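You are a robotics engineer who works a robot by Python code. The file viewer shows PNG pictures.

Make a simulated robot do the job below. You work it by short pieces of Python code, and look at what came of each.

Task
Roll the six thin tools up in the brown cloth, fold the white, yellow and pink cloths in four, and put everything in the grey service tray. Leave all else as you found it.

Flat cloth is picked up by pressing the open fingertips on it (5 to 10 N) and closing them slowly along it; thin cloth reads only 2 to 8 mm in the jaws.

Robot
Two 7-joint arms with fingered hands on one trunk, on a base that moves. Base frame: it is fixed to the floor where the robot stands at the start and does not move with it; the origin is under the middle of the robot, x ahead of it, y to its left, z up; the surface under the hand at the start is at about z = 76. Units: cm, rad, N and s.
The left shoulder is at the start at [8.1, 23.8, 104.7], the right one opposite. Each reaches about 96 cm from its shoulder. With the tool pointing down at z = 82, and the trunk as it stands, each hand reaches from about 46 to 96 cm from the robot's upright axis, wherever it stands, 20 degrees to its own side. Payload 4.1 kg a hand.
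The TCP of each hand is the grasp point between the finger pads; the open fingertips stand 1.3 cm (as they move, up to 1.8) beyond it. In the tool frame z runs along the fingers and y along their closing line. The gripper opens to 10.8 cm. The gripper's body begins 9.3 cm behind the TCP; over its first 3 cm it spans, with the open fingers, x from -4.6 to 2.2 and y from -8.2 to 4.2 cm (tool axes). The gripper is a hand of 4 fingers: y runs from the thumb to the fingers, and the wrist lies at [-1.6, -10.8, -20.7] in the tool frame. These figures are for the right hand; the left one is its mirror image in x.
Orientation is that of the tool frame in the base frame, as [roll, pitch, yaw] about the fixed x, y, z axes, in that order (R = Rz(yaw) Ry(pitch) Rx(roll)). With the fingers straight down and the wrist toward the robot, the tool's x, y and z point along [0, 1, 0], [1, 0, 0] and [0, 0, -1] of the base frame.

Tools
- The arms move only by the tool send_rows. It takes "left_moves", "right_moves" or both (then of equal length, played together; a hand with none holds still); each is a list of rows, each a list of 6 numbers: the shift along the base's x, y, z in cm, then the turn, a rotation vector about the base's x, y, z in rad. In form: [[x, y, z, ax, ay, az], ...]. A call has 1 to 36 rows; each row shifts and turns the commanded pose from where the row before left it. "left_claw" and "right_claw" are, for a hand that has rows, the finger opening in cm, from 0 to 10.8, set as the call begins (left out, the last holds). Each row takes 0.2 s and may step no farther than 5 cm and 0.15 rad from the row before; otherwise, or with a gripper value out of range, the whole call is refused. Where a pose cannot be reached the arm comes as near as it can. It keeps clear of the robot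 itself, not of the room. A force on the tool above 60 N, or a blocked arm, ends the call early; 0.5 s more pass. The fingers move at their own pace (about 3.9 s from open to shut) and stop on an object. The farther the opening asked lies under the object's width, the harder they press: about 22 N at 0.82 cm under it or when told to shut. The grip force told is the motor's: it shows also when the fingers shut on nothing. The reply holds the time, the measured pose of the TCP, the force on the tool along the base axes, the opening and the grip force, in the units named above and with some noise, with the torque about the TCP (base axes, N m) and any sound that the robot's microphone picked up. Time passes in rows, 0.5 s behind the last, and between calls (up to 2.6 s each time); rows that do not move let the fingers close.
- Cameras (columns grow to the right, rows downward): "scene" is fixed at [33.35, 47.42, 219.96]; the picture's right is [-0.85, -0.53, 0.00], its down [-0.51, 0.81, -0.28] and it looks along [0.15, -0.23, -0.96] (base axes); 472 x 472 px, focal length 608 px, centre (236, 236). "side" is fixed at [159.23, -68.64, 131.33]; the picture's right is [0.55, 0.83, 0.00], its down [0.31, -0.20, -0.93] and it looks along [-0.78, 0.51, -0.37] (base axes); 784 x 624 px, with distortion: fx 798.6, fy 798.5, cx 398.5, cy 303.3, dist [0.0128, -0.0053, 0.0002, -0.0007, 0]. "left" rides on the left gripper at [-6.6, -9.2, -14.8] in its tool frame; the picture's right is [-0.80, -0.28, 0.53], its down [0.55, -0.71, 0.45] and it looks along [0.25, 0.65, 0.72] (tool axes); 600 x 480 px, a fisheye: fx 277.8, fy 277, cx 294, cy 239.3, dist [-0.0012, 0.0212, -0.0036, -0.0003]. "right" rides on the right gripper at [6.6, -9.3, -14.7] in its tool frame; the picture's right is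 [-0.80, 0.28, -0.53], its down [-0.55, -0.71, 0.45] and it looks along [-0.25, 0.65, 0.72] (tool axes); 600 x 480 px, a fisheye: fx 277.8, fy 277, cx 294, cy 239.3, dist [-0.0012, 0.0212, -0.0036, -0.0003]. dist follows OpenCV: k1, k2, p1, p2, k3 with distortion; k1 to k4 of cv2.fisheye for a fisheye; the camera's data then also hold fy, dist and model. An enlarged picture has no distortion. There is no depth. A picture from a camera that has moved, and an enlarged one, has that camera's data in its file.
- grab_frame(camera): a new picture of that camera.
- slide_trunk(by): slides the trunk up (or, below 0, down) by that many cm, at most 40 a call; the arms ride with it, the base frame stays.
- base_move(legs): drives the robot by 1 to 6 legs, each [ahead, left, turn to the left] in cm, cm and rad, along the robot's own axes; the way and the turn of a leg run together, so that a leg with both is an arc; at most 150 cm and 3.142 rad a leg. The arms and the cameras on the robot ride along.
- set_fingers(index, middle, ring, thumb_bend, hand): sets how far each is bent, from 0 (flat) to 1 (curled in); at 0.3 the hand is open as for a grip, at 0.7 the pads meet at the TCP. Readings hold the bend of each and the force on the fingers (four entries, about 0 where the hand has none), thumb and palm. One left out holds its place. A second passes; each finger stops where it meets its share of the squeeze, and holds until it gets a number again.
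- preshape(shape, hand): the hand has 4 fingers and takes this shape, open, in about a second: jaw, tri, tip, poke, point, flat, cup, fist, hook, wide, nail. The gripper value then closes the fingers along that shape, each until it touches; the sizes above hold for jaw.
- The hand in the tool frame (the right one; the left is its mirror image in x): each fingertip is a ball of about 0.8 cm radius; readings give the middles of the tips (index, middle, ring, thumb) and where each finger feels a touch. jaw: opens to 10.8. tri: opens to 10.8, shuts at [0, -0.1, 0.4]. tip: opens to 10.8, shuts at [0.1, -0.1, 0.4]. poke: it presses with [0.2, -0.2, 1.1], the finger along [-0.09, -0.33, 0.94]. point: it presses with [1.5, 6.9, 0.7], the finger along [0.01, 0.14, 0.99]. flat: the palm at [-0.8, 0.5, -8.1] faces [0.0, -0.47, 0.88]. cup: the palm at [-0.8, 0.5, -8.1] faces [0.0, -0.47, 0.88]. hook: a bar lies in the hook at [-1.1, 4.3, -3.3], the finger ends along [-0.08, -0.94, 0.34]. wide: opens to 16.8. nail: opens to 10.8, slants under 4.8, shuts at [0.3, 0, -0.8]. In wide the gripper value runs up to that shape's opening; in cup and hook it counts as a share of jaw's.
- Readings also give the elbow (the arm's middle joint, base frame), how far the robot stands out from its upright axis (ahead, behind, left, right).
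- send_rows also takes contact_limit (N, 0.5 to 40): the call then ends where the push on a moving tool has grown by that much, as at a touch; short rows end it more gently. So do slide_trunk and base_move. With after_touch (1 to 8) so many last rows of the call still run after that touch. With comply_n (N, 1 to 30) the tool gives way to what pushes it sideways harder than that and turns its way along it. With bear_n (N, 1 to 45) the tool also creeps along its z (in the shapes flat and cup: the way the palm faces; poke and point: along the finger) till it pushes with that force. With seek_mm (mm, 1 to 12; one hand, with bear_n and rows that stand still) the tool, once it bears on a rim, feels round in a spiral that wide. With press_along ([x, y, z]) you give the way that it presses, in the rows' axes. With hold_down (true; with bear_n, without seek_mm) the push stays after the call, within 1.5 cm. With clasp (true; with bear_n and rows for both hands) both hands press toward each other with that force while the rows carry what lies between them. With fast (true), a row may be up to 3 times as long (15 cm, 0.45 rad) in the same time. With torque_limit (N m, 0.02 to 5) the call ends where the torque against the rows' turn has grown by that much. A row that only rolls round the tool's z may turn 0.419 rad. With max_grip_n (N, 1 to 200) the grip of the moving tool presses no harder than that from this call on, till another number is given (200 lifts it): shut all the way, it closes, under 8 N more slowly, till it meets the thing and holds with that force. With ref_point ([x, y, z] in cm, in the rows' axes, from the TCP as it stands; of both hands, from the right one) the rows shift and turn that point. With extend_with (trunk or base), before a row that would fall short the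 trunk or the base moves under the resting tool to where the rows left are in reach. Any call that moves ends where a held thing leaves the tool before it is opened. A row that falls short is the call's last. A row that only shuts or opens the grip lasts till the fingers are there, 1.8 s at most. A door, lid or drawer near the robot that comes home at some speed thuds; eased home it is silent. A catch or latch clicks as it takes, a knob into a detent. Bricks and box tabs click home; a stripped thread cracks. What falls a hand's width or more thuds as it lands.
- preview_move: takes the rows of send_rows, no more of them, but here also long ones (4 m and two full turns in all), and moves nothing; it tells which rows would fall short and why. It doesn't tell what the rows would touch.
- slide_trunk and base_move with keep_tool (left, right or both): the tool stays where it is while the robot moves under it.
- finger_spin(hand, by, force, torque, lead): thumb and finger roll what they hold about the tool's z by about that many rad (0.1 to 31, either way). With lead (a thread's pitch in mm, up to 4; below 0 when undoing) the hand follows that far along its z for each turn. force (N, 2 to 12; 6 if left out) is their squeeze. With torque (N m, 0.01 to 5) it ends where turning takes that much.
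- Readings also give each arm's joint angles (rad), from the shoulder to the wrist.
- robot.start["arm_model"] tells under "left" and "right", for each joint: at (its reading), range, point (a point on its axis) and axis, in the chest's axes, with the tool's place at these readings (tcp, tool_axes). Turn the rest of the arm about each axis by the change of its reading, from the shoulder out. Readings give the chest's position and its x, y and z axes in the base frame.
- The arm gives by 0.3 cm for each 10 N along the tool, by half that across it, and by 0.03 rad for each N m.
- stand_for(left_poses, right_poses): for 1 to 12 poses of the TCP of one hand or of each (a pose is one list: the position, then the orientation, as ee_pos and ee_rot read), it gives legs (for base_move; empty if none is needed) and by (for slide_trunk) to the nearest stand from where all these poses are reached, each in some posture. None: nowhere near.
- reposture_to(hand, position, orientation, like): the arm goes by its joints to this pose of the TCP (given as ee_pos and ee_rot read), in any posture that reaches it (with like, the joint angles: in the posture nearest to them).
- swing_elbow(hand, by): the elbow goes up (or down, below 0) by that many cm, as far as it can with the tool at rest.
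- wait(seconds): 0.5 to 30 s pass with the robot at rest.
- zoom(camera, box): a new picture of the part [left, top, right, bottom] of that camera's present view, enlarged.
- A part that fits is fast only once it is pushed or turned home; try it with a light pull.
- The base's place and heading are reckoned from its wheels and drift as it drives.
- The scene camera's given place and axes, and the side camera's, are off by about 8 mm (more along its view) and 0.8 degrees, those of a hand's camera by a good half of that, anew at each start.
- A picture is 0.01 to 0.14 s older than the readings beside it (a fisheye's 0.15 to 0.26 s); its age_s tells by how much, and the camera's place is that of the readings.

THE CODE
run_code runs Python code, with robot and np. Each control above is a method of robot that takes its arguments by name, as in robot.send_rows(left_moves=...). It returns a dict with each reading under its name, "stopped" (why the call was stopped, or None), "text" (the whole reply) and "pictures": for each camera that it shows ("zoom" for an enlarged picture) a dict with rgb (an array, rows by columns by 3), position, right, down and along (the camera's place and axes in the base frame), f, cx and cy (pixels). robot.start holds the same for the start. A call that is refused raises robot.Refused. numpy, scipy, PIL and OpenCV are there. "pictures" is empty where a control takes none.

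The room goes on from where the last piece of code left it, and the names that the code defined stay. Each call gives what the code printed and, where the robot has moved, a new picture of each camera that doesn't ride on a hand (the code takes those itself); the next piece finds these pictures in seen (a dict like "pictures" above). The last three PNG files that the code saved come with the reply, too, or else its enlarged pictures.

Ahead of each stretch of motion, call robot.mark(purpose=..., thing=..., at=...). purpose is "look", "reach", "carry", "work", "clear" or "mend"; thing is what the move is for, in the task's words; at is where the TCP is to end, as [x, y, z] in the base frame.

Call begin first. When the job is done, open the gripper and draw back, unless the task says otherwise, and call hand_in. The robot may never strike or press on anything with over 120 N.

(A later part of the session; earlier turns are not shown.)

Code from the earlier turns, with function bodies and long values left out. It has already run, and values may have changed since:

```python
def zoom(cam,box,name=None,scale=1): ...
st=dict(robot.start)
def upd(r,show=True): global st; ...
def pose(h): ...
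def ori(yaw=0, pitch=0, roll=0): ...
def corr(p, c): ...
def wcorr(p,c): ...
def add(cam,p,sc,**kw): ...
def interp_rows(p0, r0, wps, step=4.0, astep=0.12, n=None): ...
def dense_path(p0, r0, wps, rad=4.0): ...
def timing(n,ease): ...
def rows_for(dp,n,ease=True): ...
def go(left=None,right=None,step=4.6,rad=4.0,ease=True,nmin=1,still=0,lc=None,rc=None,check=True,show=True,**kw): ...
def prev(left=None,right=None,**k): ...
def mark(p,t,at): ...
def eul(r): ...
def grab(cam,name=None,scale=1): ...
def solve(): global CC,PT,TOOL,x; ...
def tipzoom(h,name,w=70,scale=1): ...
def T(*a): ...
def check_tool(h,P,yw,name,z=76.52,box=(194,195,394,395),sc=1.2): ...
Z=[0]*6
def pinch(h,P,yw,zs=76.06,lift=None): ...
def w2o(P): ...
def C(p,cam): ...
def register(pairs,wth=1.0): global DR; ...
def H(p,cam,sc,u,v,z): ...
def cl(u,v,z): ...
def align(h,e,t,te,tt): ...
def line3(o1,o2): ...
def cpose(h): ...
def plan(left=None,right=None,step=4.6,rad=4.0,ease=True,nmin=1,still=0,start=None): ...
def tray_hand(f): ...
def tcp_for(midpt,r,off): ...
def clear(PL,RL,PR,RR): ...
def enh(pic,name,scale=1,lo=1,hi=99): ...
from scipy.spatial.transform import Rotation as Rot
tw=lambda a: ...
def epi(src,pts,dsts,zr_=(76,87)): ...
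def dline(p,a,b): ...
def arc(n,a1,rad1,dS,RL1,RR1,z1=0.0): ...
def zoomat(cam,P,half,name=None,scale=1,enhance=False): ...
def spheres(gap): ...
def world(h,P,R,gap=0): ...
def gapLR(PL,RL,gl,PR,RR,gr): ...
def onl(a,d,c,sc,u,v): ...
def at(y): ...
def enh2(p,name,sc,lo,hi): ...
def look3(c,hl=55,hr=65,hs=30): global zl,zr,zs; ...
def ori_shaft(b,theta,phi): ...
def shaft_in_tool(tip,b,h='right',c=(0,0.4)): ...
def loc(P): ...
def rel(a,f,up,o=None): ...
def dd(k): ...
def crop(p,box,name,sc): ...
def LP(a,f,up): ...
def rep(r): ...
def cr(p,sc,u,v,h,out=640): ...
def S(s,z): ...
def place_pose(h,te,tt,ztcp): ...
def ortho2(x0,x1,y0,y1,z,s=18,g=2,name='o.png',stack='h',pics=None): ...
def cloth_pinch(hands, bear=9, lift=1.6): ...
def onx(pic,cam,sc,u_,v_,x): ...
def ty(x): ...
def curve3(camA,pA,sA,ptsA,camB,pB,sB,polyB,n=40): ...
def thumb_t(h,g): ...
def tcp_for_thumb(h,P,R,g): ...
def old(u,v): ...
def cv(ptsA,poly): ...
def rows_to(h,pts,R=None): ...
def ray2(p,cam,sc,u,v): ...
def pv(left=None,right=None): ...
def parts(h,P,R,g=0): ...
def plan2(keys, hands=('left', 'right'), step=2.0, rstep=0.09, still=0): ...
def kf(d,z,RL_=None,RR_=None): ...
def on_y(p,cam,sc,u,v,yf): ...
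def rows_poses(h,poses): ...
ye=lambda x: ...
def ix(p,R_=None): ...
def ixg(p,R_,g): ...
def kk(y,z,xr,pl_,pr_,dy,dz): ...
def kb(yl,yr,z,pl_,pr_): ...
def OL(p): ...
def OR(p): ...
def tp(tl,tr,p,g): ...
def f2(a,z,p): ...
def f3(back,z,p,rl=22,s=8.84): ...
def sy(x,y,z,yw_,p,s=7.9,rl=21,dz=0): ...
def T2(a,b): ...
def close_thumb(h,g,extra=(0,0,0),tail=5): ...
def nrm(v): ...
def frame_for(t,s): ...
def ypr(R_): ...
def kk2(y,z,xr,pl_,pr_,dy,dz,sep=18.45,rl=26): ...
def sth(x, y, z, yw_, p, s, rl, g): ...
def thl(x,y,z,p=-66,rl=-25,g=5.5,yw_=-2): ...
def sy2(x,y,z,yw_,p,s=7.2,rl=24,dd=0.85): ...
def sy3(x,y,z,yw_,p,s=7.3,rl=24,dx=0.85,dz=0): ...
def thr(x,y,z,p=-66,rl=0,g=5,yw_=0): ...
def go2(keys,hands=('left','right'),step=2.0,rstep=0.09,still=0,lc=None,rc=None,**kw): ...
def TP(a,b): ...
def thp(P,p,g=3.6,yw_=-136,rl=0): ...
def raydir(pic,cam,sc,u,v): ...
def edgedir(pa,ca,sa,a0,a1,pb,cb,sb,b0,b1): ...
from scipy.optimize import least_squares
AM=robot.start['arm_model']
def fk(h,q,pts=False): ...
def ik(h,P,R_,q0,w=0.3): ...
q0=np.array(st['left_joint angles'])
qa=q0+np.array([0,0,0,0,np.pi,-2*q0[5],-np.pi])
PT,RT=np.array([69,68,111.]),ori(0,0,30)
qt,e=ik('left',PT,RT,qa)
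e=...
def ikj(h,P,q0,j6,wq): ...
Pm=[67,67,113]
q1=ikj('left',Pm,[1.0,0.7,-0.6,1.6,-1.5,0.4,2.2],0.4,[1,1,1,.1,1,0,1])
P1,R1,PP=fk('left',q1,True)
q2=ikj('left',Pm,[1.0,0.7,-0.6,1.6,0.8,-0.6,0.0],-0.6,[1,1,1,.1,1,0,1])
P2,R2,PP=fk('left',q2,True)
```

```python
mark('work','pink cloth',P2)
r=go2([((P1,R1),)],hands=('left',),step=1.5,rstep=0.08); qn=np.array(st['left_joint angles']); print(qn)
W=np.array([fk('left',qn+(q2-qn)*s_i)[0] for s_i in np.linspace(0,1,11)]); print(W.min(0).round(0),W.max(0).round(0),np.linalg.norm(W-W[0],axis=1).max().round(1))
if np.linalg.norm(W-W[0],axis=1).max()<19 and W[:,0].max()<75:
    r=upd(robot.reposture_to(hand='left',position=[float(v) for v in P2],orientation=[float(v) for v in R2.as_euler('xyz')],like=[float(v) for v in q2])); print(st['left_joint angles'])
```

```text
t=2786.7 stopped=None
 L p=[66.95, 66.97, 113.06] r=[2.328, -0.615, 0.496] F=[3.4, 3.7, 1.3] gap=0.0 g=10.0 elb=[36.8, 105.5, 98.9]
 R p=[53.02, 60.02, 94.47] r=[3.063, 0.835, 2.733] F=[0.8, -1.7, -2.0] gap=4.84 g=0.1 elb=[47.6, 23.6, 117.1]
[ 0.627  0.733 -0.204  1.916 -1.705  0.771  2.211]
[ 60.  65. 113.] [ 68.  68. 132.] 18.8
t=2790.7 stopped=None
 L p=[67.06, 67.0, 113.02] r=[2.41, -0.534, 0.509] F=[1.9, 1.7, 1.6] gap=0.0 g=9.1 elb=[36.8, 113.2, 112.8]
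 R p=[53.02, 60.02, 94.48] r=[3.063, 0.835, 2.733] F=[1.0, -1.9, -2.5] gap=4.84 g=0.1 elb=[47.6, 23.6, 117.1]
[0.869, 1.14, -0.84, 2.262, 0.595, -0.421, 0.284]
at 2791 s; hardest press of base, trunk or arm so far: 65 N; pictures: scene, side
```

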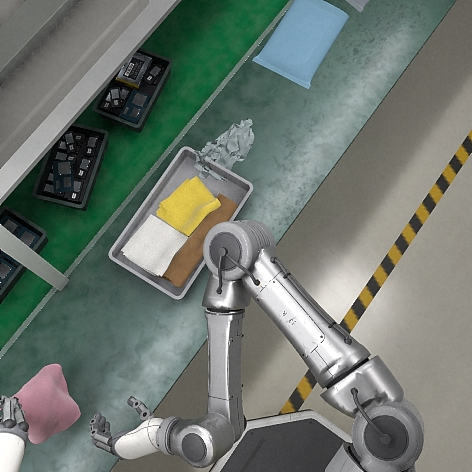

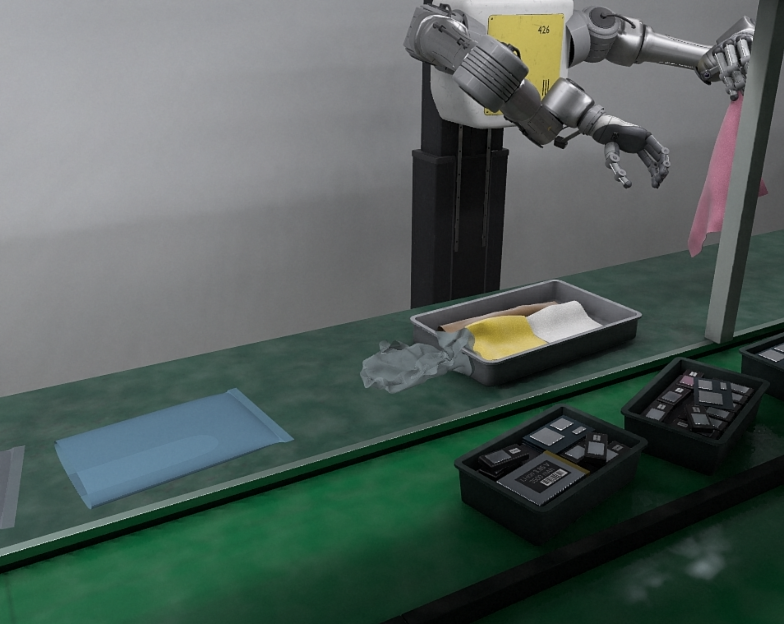

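```python
K=[(([69,66.5,112],ori(-42,-15,38)),([51.5,64,95.5],ori(62,0,-50))),
   (([71,66,111],ori(5,6,27)),([52,71,96.5],ori(45,5,-54)))]
print([gapLR(np.array(a[0]),a[1],0,np.array(b[0]),b[1],5) for a,b in K])
t=pv(left=[k[0] for k in K],right=[k[1] for k in K]); print(t)
if 'every' in t:
    mark('work','pink cloth',K[-1][0][0])
    r=go2(K,step=1.5,rstep=0.07,still=3)
    print(st['left_joint angles'],st['right_joint angles'])
    za=grab('left','za.png',1.6)
    zb=grab('right','zb.png',1.6)
    zc=zoomat('side',[66,66,95],100,'zc.png',1.3)
```

```text
[(9.8, 15, 12), (18.7, 6, 10)]
every row is in reach
t=2800.5 stopped=None
 L p=[71.01, 65.92, 110.99] r=[-3.03, -0.469, 1.604] F=[1.0, 0.2, 0.3] gap=0.0 g=10.1 elb=[51.5, 89.2, 125.2]
 R p=[51.99, 70.94, 96.46] r=[-2.991, 0.939, 2.482] F=[-0.7, -1.6, -0.9] gap=4.84 g=0.0 elb=[48.7, 47.2, 123.2]
[1.578, 0.593, -1.203, 1.73, 1.056, -2.004, 1.244] [1.721, 0.094, -1.756, 2.101, 0.71, -1.899, 1.222]
at 2801 s; hardest press of base, trunk or arm so far: 65 N; pictures: scene, side, za.png, zb.png, zc.png
```

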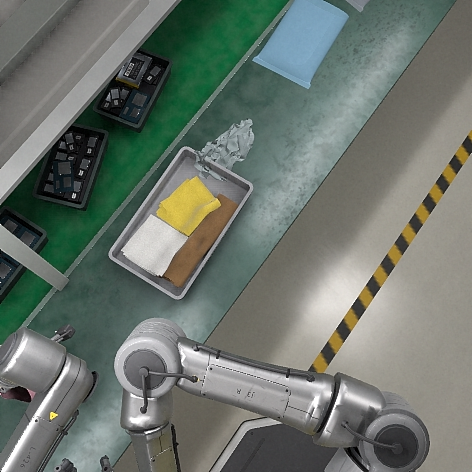

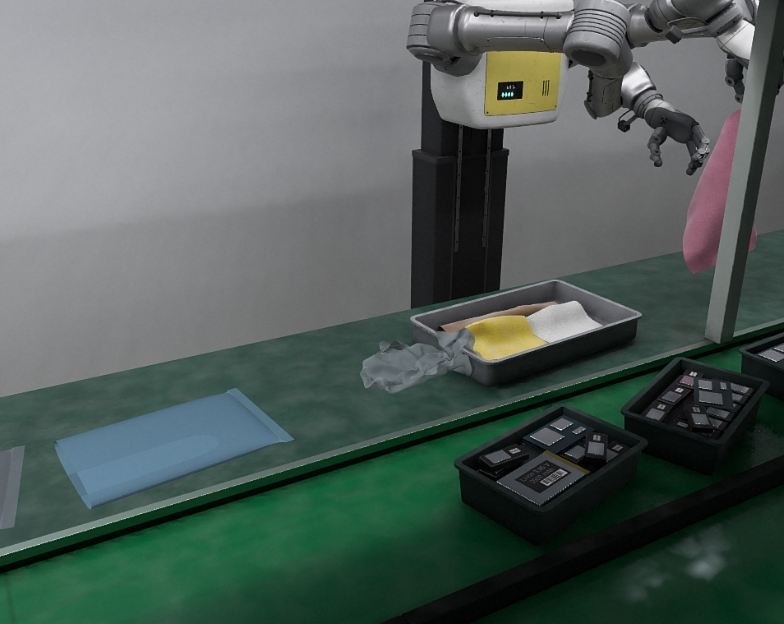

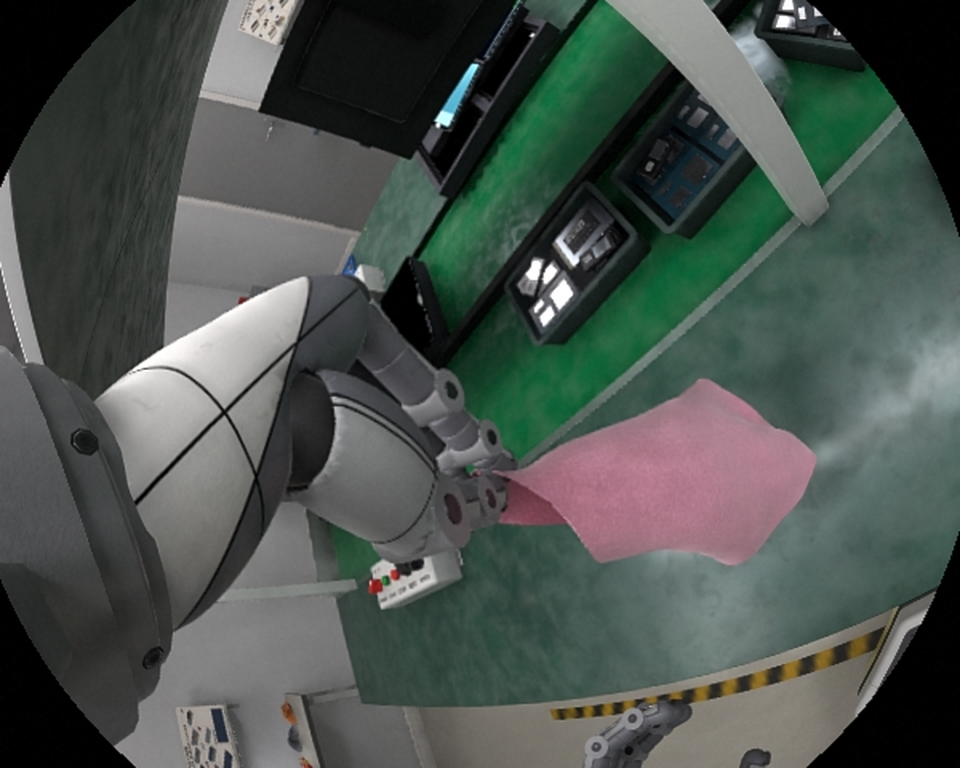

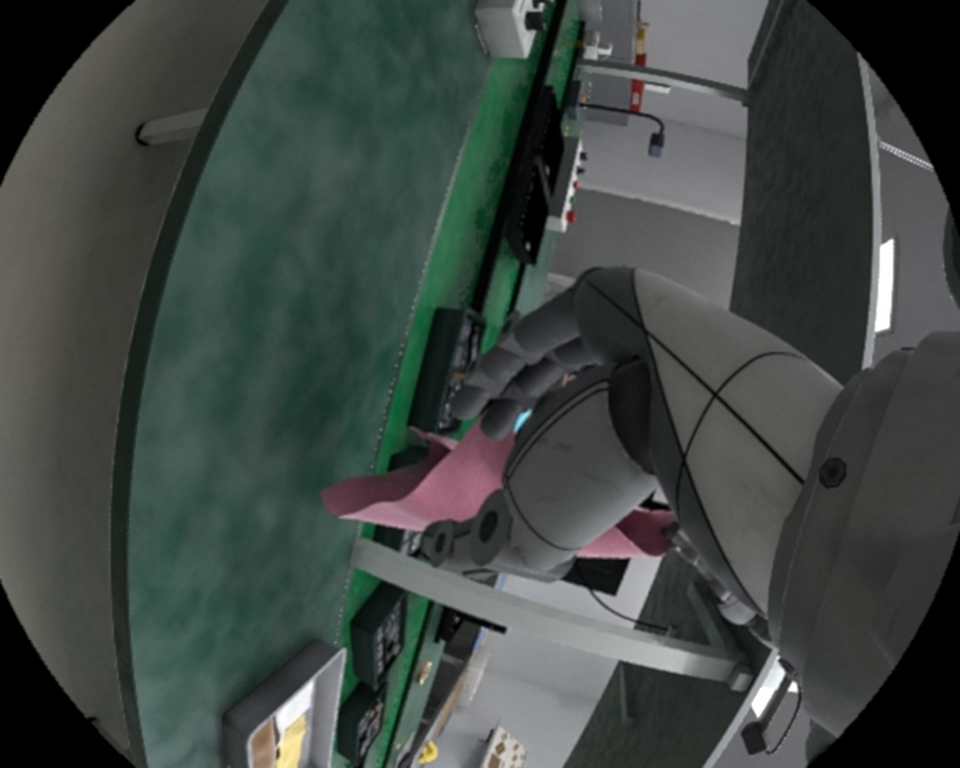

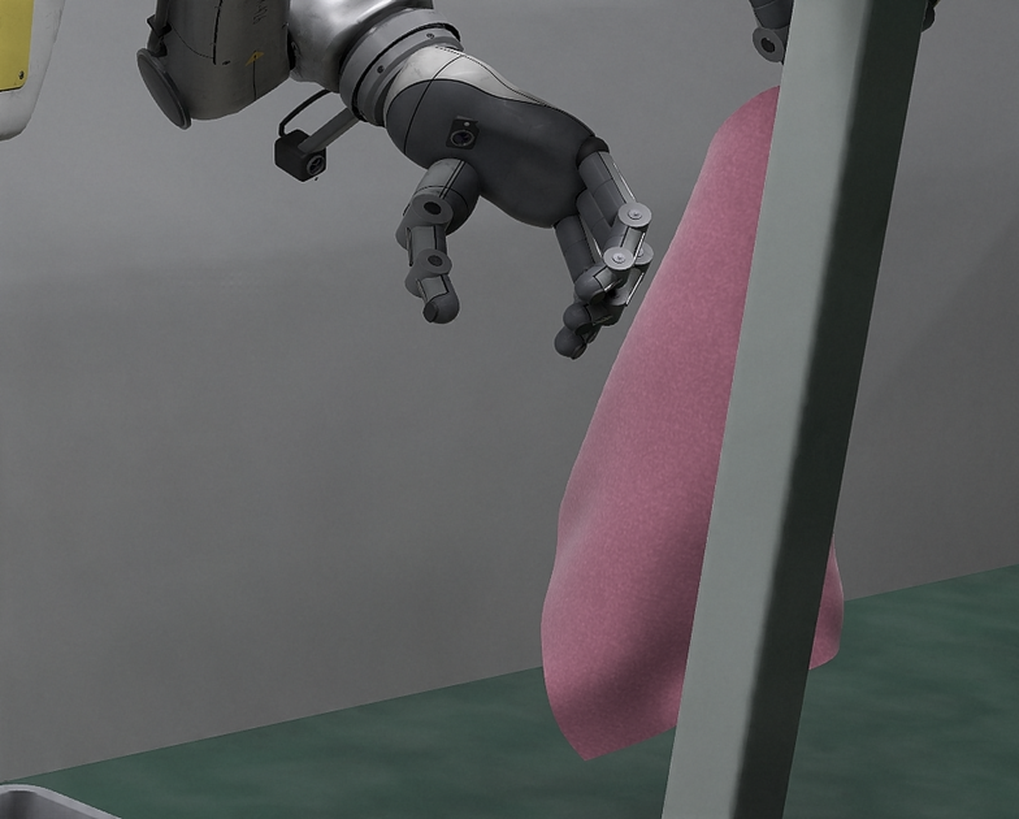

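```python
za=zoom('left',[300,230,520,400],'za.png',1.7)
zb=zoom('right',[190,220,350,350],'zb.png',1.7)
zs=zoom('scene',[0,360,112,472],'zs.png',1.5)
```

```text
at 2804 s; hardest press of base, trunk or arm so far: 65 N; pictures: za.png, zb.png, zs.png
```

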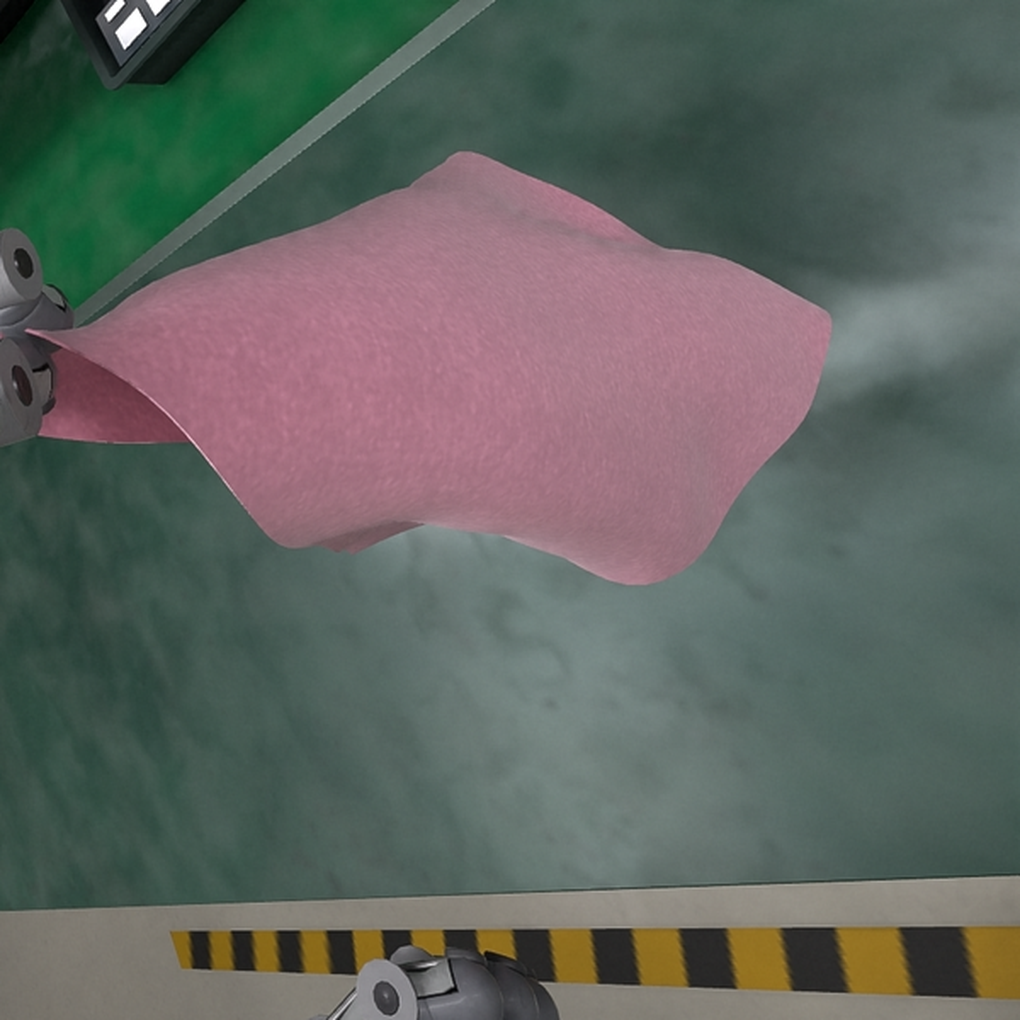

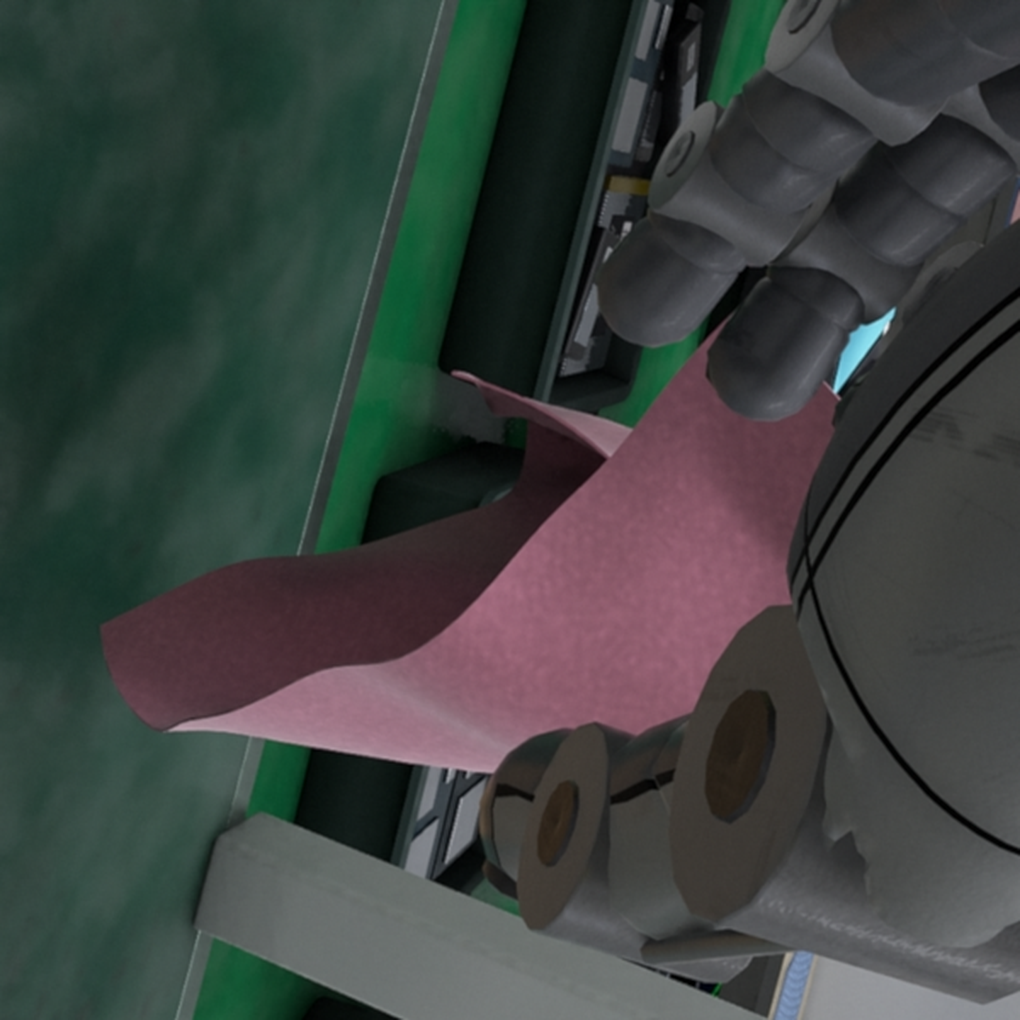

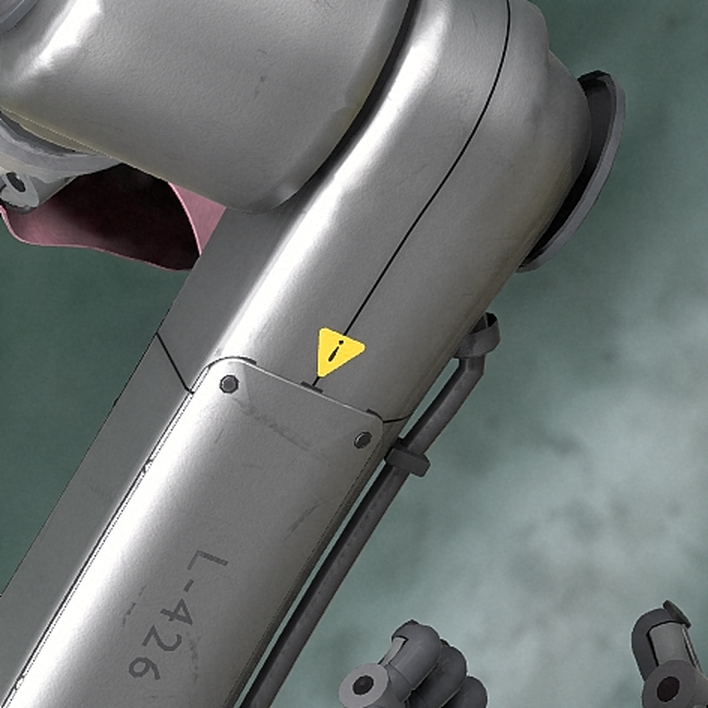

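```python
poly=[(830,195),(722,322),(640,420),(540,530),(440,635),(390,660),(330,668),(230,712),(165,730)]
curve3('left',za,1.7,[(355,552),(390,535),(425,524),(560,556),(640,584),(700,552),(760,470),(825,360)],'right',zb,1.7,poly,30)
PL=pose('left')[0]
for z_ in (90,91,92,93,94): X=H(za,'left',1.7,355,552,z_); print(X.round(1),np.linalg.norm(X-PL).round(1))
print('bottom',T(('left',za,1.7,831,318),('right',zb,1.7,101,627)))
print('other', T(('left',za,1.7,462,152),('right',zb,1.7,455,373)))
zb2=zoom('right',[290,200,380,290],'zb2.png',1.3)
```

```text
(355, 552) (array([65.4, 72.1, 93.8]), 0.01, (740, 300))
(390, 535) (array([65.4, 71. , 93.2]), 0.0, (699, 349))
(425, 524) (array([65.3, 69.9, 92.8]), 0.01, (662, 392))
(560, 556) (array([63.2, 67.1, 91.6]), 0.01, (540, 530))
(640, 584) (array([61.8, 65.8, 91.1]), 0.02, (471, 602))
(700, 552) (array([62. , 64.2, 89.8]), 0.01, (396, 656))
(760, 470) (array([63.3, 62.3, 87.1]), 0.01, (285, 687))
(825, 360) (array([65.4, 59.6, 83.8]), 0.01, (173, 727))
[65.5 74.8 90. ] 23.4
[65.5 74.1 91. ] 22.3
[65.5 73.4 92. ] 21.2
[65.4 72.7 93. ] 20.0
[65.4 72.  94. ] 18.9
bottom (array([66.89, 59.71, 80.18]), array([0.63, 0.63]))
other (array([78.68, 65.41, 82.49]), array([0.79, 0.79]))
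at 2804 s; hardest press of base, trunk or arm so far: 65 N; pictures: zb2.png
```

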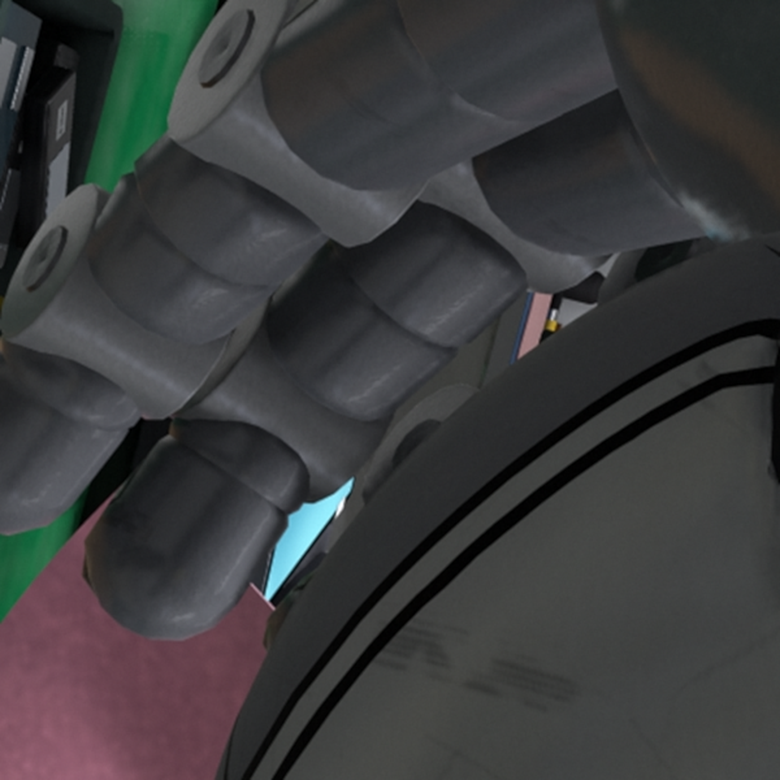

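```python
t_,q1_=edgedir(za,'left',1.7,(355,552),(310,546),zb,'right',1.7,(742,300),(835,395)); s_=nrm([-0.05,-0.89,-0.45]); print(t_,q1_,np.dot(t_,s_),ypr(frame_for(t_,s_)))
A=np.array([65.4,72.1,93.8]); 
if abs(np.dot(t_,s_))>0.3: t_=nrm([-0.15,-0.44,0.88])
G=A+1.9*t_+1.5*s_; print(G)
for yw_ in (15,22,28,35):
    Rg=ori(yw_,5,-62); zg=Rg.apply([0,0,1])
    print(yw_,pv(right=[([55.5,75.5,98],ori(37,5,-58)),(G-5.5*zg,Rg),(G,Rg)])[:260], ik('right',G,Rg,st['right_joint angles']))
```

```text
[ 0.01 -0.5   0.87] 0.96 0.05307701755372043 [ -2.2   1.9 -63.2]
[65.34389101 69.81306003 94.77701912]
15 right hand would fall short: row 2 (row 2: the arm would meet the robot's body; short by 3.0 cm and 0.122 rad; another posture of the arm reaches the last pose; with extend_with the robot looks for a place from which the rows are in reach)
right fingertips at  (array([ 1.67, -0.08, -1.79,  1.35,  0.89, -1.89,  1.07]), 0.01)
22 every row is in reach (array([ 1.69, -0.03, -1.82,  1.47,  0.84, -1.83,  1.07]), 0.0)
28 every row is in reach (array([ 1.7 ,  0.01, -1.84,  1.56,  0.78, -1.78,  1.06]), 0.0)
35 every row is in reach (array([ 1.71,  0.06, -1.87,  1.66,  0.71, -1.72,  1.05]), 0.0)
at 2804 s; hardest press of base, trunk or arm so far: 65 N; pictures: scene, side
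```

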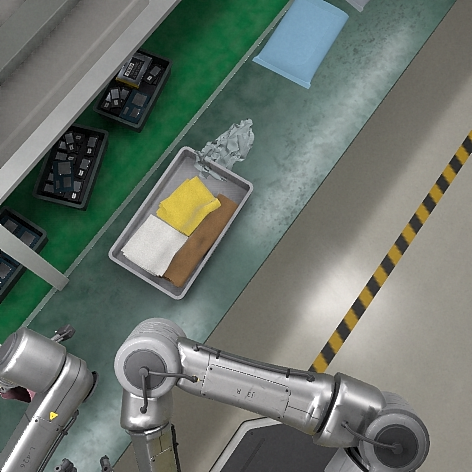

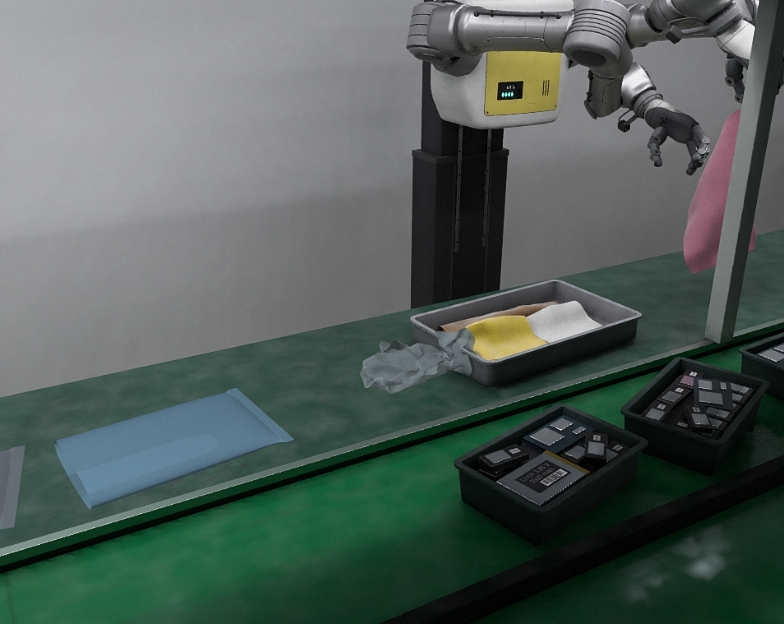

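```python
Rg=ori(25,4,-62); zg=Rg.apply([0,0,1])
mark('reach','pink cloth',G)
r=go2([(([56.5,75,97.8],ori(36,5,-58)),),((G-4.6*zg,Rg),)],hands=('right',),step=1.5,still=1,rc=4.8)
za=zoomat('left',A,55,'za.png',1.4)
zb=zoomat('right',A,70,'zb.png',1.4)
```

```text
t=2807.0 stopped=None
 L p=[71.01, 65.95, 110.99] r=[-3.03, -0.469, 1.604] F=[1.5, -0.7, -0.1] gap=0.0 g=9.5 elb=[51.5, 89.1, 125.0]
 R p=[63.84, 73.55, 96.96] r=[-3.0, 1.082, 2.13] F=[-2.2, -1.1, -1.4] gap=4.79 g=0.0 elb=[46.3, 53.6, 122.4]
at 2808 s; hardest press of base, trunk or arm so far: 65 N; pictures: scene, side, za.png, zb.png
```

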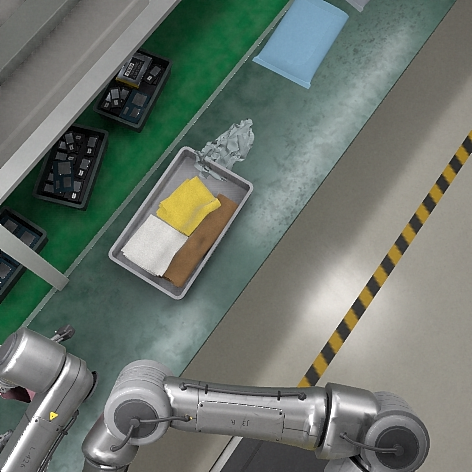

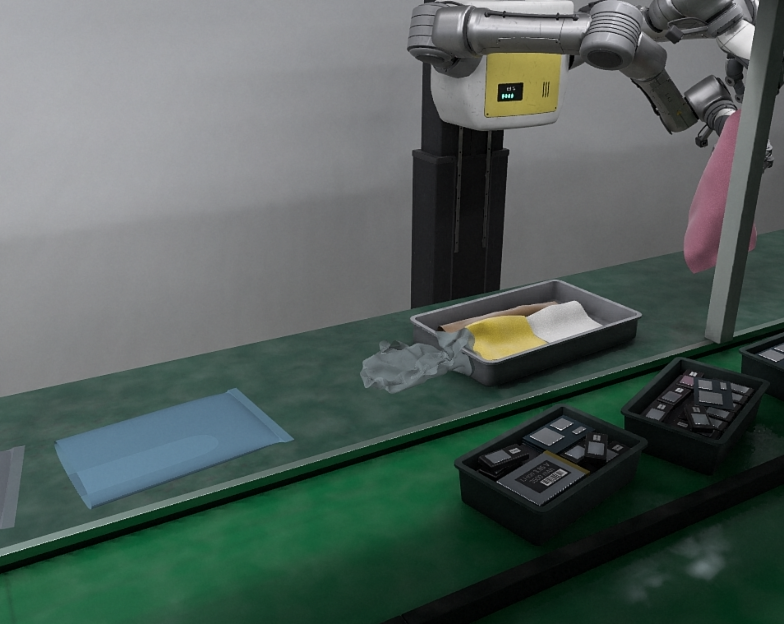

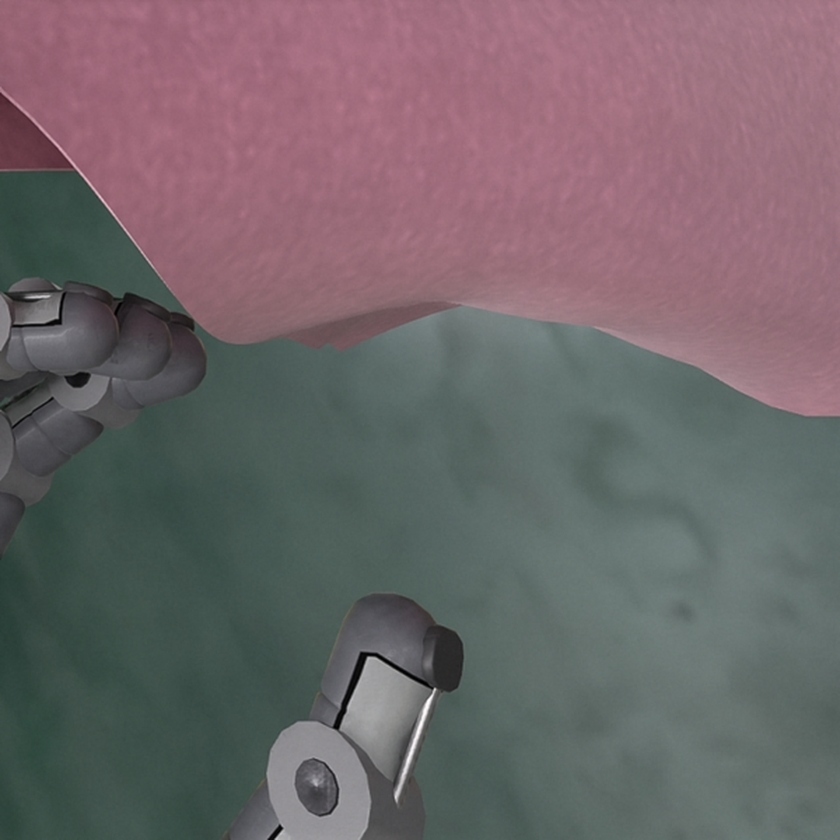

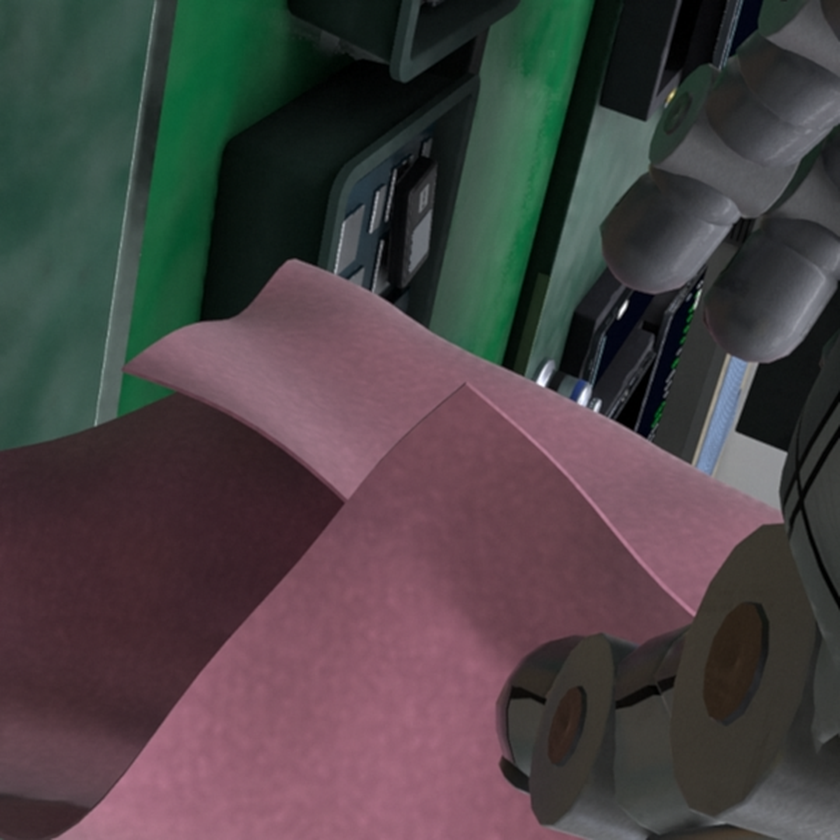

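```python
A,e=T(('left',za,1.4,340,349),('right',zb,1.4,466,383)); print(A,e)
t2,qq=edgedir(za,'left',1.4,(340,349),(280,338),zb,'right',1.4,(466,383),(580,485)); s2,qq2=edgedir(za,'left',1.4,(340,349),(440,308),zb,'right',1.4,(466,383),(370,470)); print(t2,qq,s2,qq2)
t_=nrm([-0.05,-0.48,0.87]); s_=nrm([-0.05,-0.88,-0.47])
G=A+1.9*t_+1.6*s_-0.1*zg; print(G)
mark('reach','pink cloth',G)
r=go2([((G,Rg),)],hands=('right',),step=1.0,still=1)
za=zoomat('left',A,55,'za.png',1.2)
zb=zoomat('right',A,70,'zb.png',1.2)
```

```text
[65.53 72.23 93.95] [0.01 0.01]
[ 0.04 -0.45  0.89] 0.99 [-0.01 -0.88 -0.48] 1.0
[65.32007668 69.9851678  94.90549957]
t=2809.5 stopped=None
 L p=[71.01, 65.94, 110.99] r=[-3.03, -0.469, 1.604] F=[1.6, -0.7, -0.3] gap=0.0 g=10.3 elb=[51.5, 89.1, 125.0]
 R p=[65.28, 69.96, 94.95] r=[-3.0, 1.082, 2.13] F=[-0.2, -1.0, -0.6] gap=4.79 g=0.2 elb=[47.6, 50.6, 121.7]
at 2810 s; hardest press of base, trunk or arm so far: 65 N; pictures: scene, side, za.png, zb.png
```

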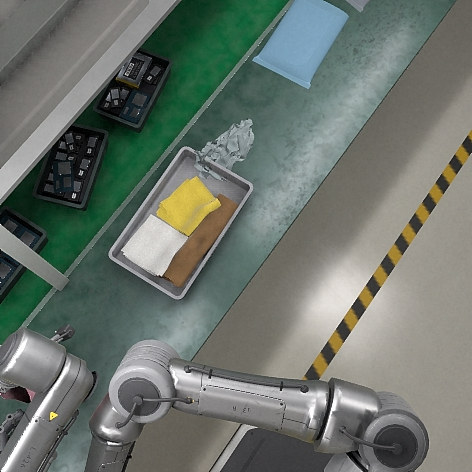

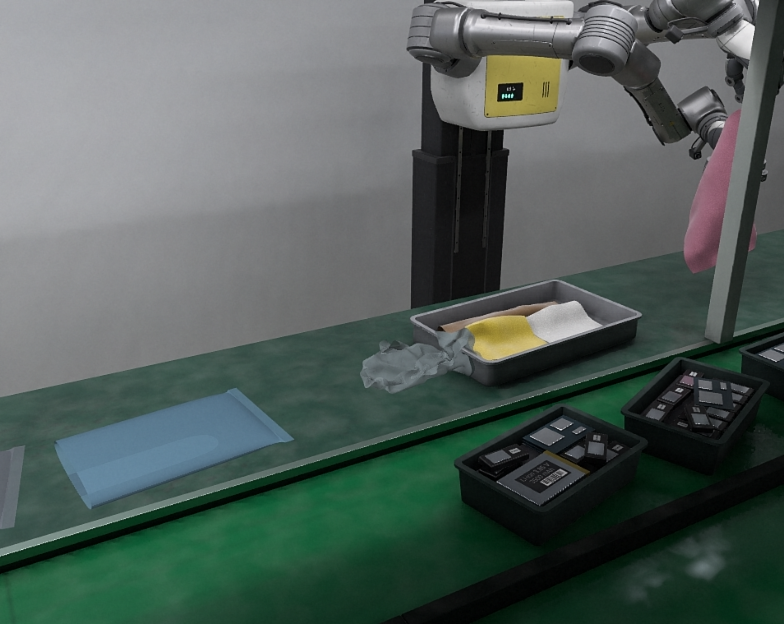

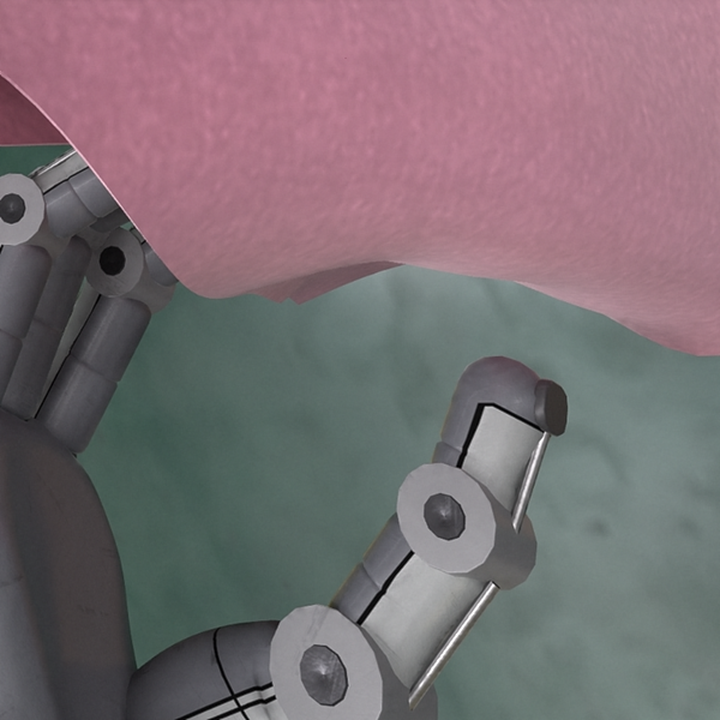

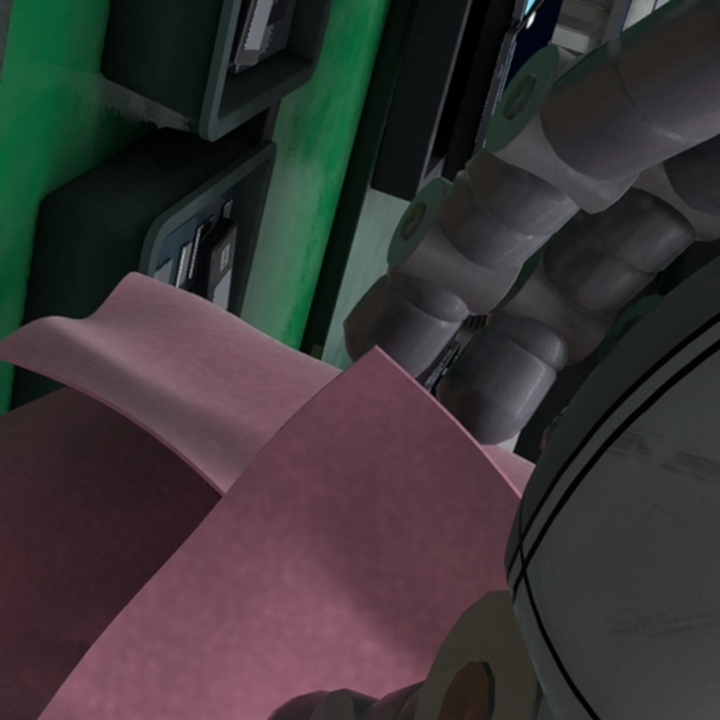

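```python
r=upd(robot.send_rows(right_moves=[Z]*12,right_claw=0)); print(st['right_fingertips'])
za=zoomat('left',A,55,'za.png',1.2)
zb=zoomat('right',A,70,'zb.png',1.2)
# plan of the spread
K=[(([71,68,110],ori(-25,4,28)),([62,70,96],ori(38,4,-52))),
   (([70.6,71.5,106],ori(-60,2,22)),([56,72,98.5],ori(62,2,-27))),
   (([70.3,74,101.6],ori(-92,0,10)),([52.1,74,100.8],ori(85,0,0)))]
print([ (gapLR(np.array(a[0]),a[1],0,np.array(b[0]),b[1],0), np.linalg.norm(np.array(a[0])-b[0]).round(1)) for a,b in K], np.linalg.norm(pose('left')[0]-pose('right')[0]))
print(pv(left=[k[0] for k in K],right=[k[1] for k in K]))
```

```text
t=2814.6 stopped=None
 L p=[71.01, 65.94, 110.99] r=[-3.03, -0.469, 1.604] F=[1.6, -0.6, -0.3] gap=0.0 g=9.8 elb=[51.5, 89.1, 125.0]
 R p=[65.27, 69.98, 94.95] r=[-3.0, 1.082, 2.13] F=[-0.2, -1.0, -0.5] gap=0.0 g=22.1 elb=[47.6, 50.6, 121.7]
[[0.88, 0.22, 0.36], [-0.88, 0.21, 0.51], [-2.73, 0.09, 0.07], [0.05, -0.92, 0.36]]
[((10.5, 6, 11), np.float64(16.8)), ((3.2, 15, 12), np.float64(16.4)), ((7.3, 15, 11), np.float64(18.2))] 17.50859217641441
every row is in reach
at 2815 s; hardest press of base, trunk or arm so far: 65 N; pictures: scene, side, za.png, zb.png
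```

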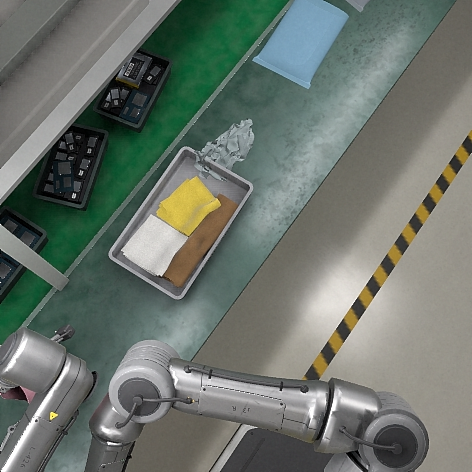

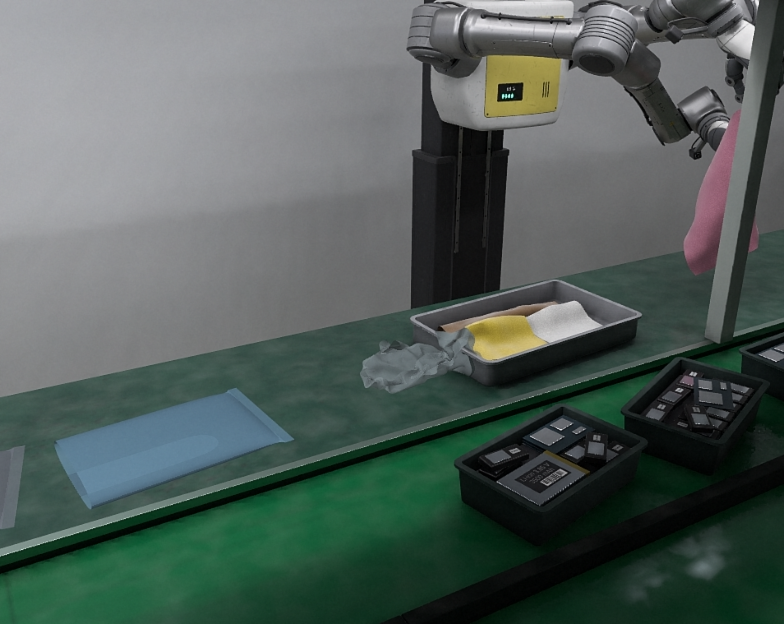

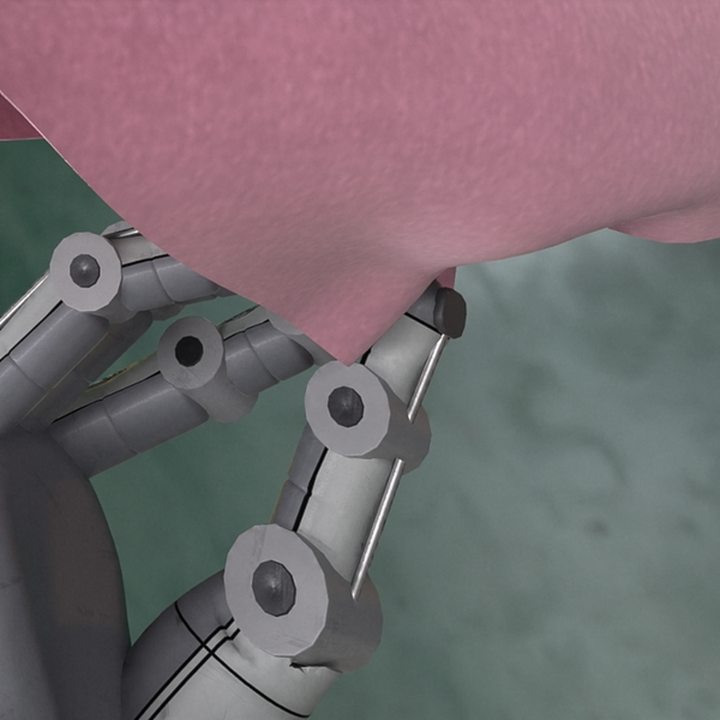

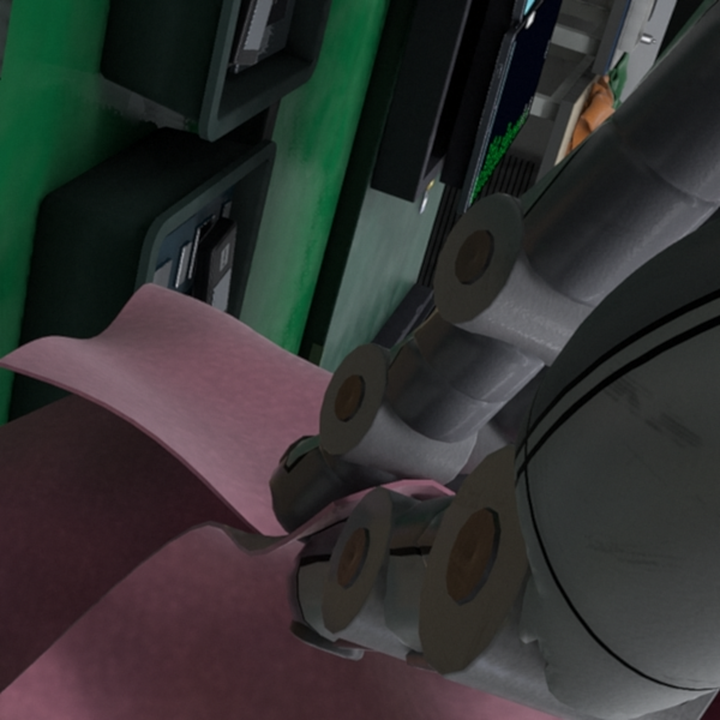

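```python
K=[(([71,68,110],ori(-25,4,24)),([61.5,70,96],ori(38,4,-50))),
   (([71,71.5,106],ori(-62,2,12)),([55.6,71.5,98],ori(62,2,-24))),
   (([70.3,74,101.6],ori(-92,0,5)),([52.1,74,100.8],ori(85,0,0)))]
def pathgap(K,gl=0,gr=0):
    a=plan2(K); out=[]; Pl,Rl=cpose('left'); Pr,Rr=cpose('right'); 
    for u,v in zip(a['left_moves'],a['right_moves']):
        Pl=Pl+u[:3]; Rl=Rot.from_rotvec(u[3:])*Rl; Pr=Pr+v[:3]; Rr=Rot.from_rotvec(v[3:])*Rr
        out.append((gapLR(Pl,Rl,gl,Pr,Rr,gr)[0],round(float(np.linalg.norm(Pl-Pr)),1)))
    return np.min(out,0),np.max(out,0)
g=pathgap(K); print(g)
if g[0][0]>2.5:
    mark('work','pink cloth',K[-1][0][0])
    r=go2(K,step=1.5,rstep=0.07,still=3)
    za=grab('left','za.png',1.4); zb=grab('right','zb.png',1.4); zc=zoomat('side',[61,74,92],90,'zc.png',1.3)
```

```text
(array([ 6.3, 17. ]), array([12.9, 18.2]))
t=2821.7 stopped=None
 L p=[70.32, 73.99, 101.59] r=[-3.138, -0.087, -0.035] F=[-0.4, -0.3, 1.9] gap=0.0 g=10.5 elb=[44.0, 107.0, 120.1]
 R p=[52.08, 74.02, 100.75] r=[-3.136, -0.007, 3.052] F=[0.5, -3.8, -1.7] gap=0.0 g=21.9 elb=[49.1, 29.2, 126.9]
at 2822 s; hardest press of base, trunk or arm so far: 65 N; pictures: scene, side, za.png, zb.png, zc.png
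```

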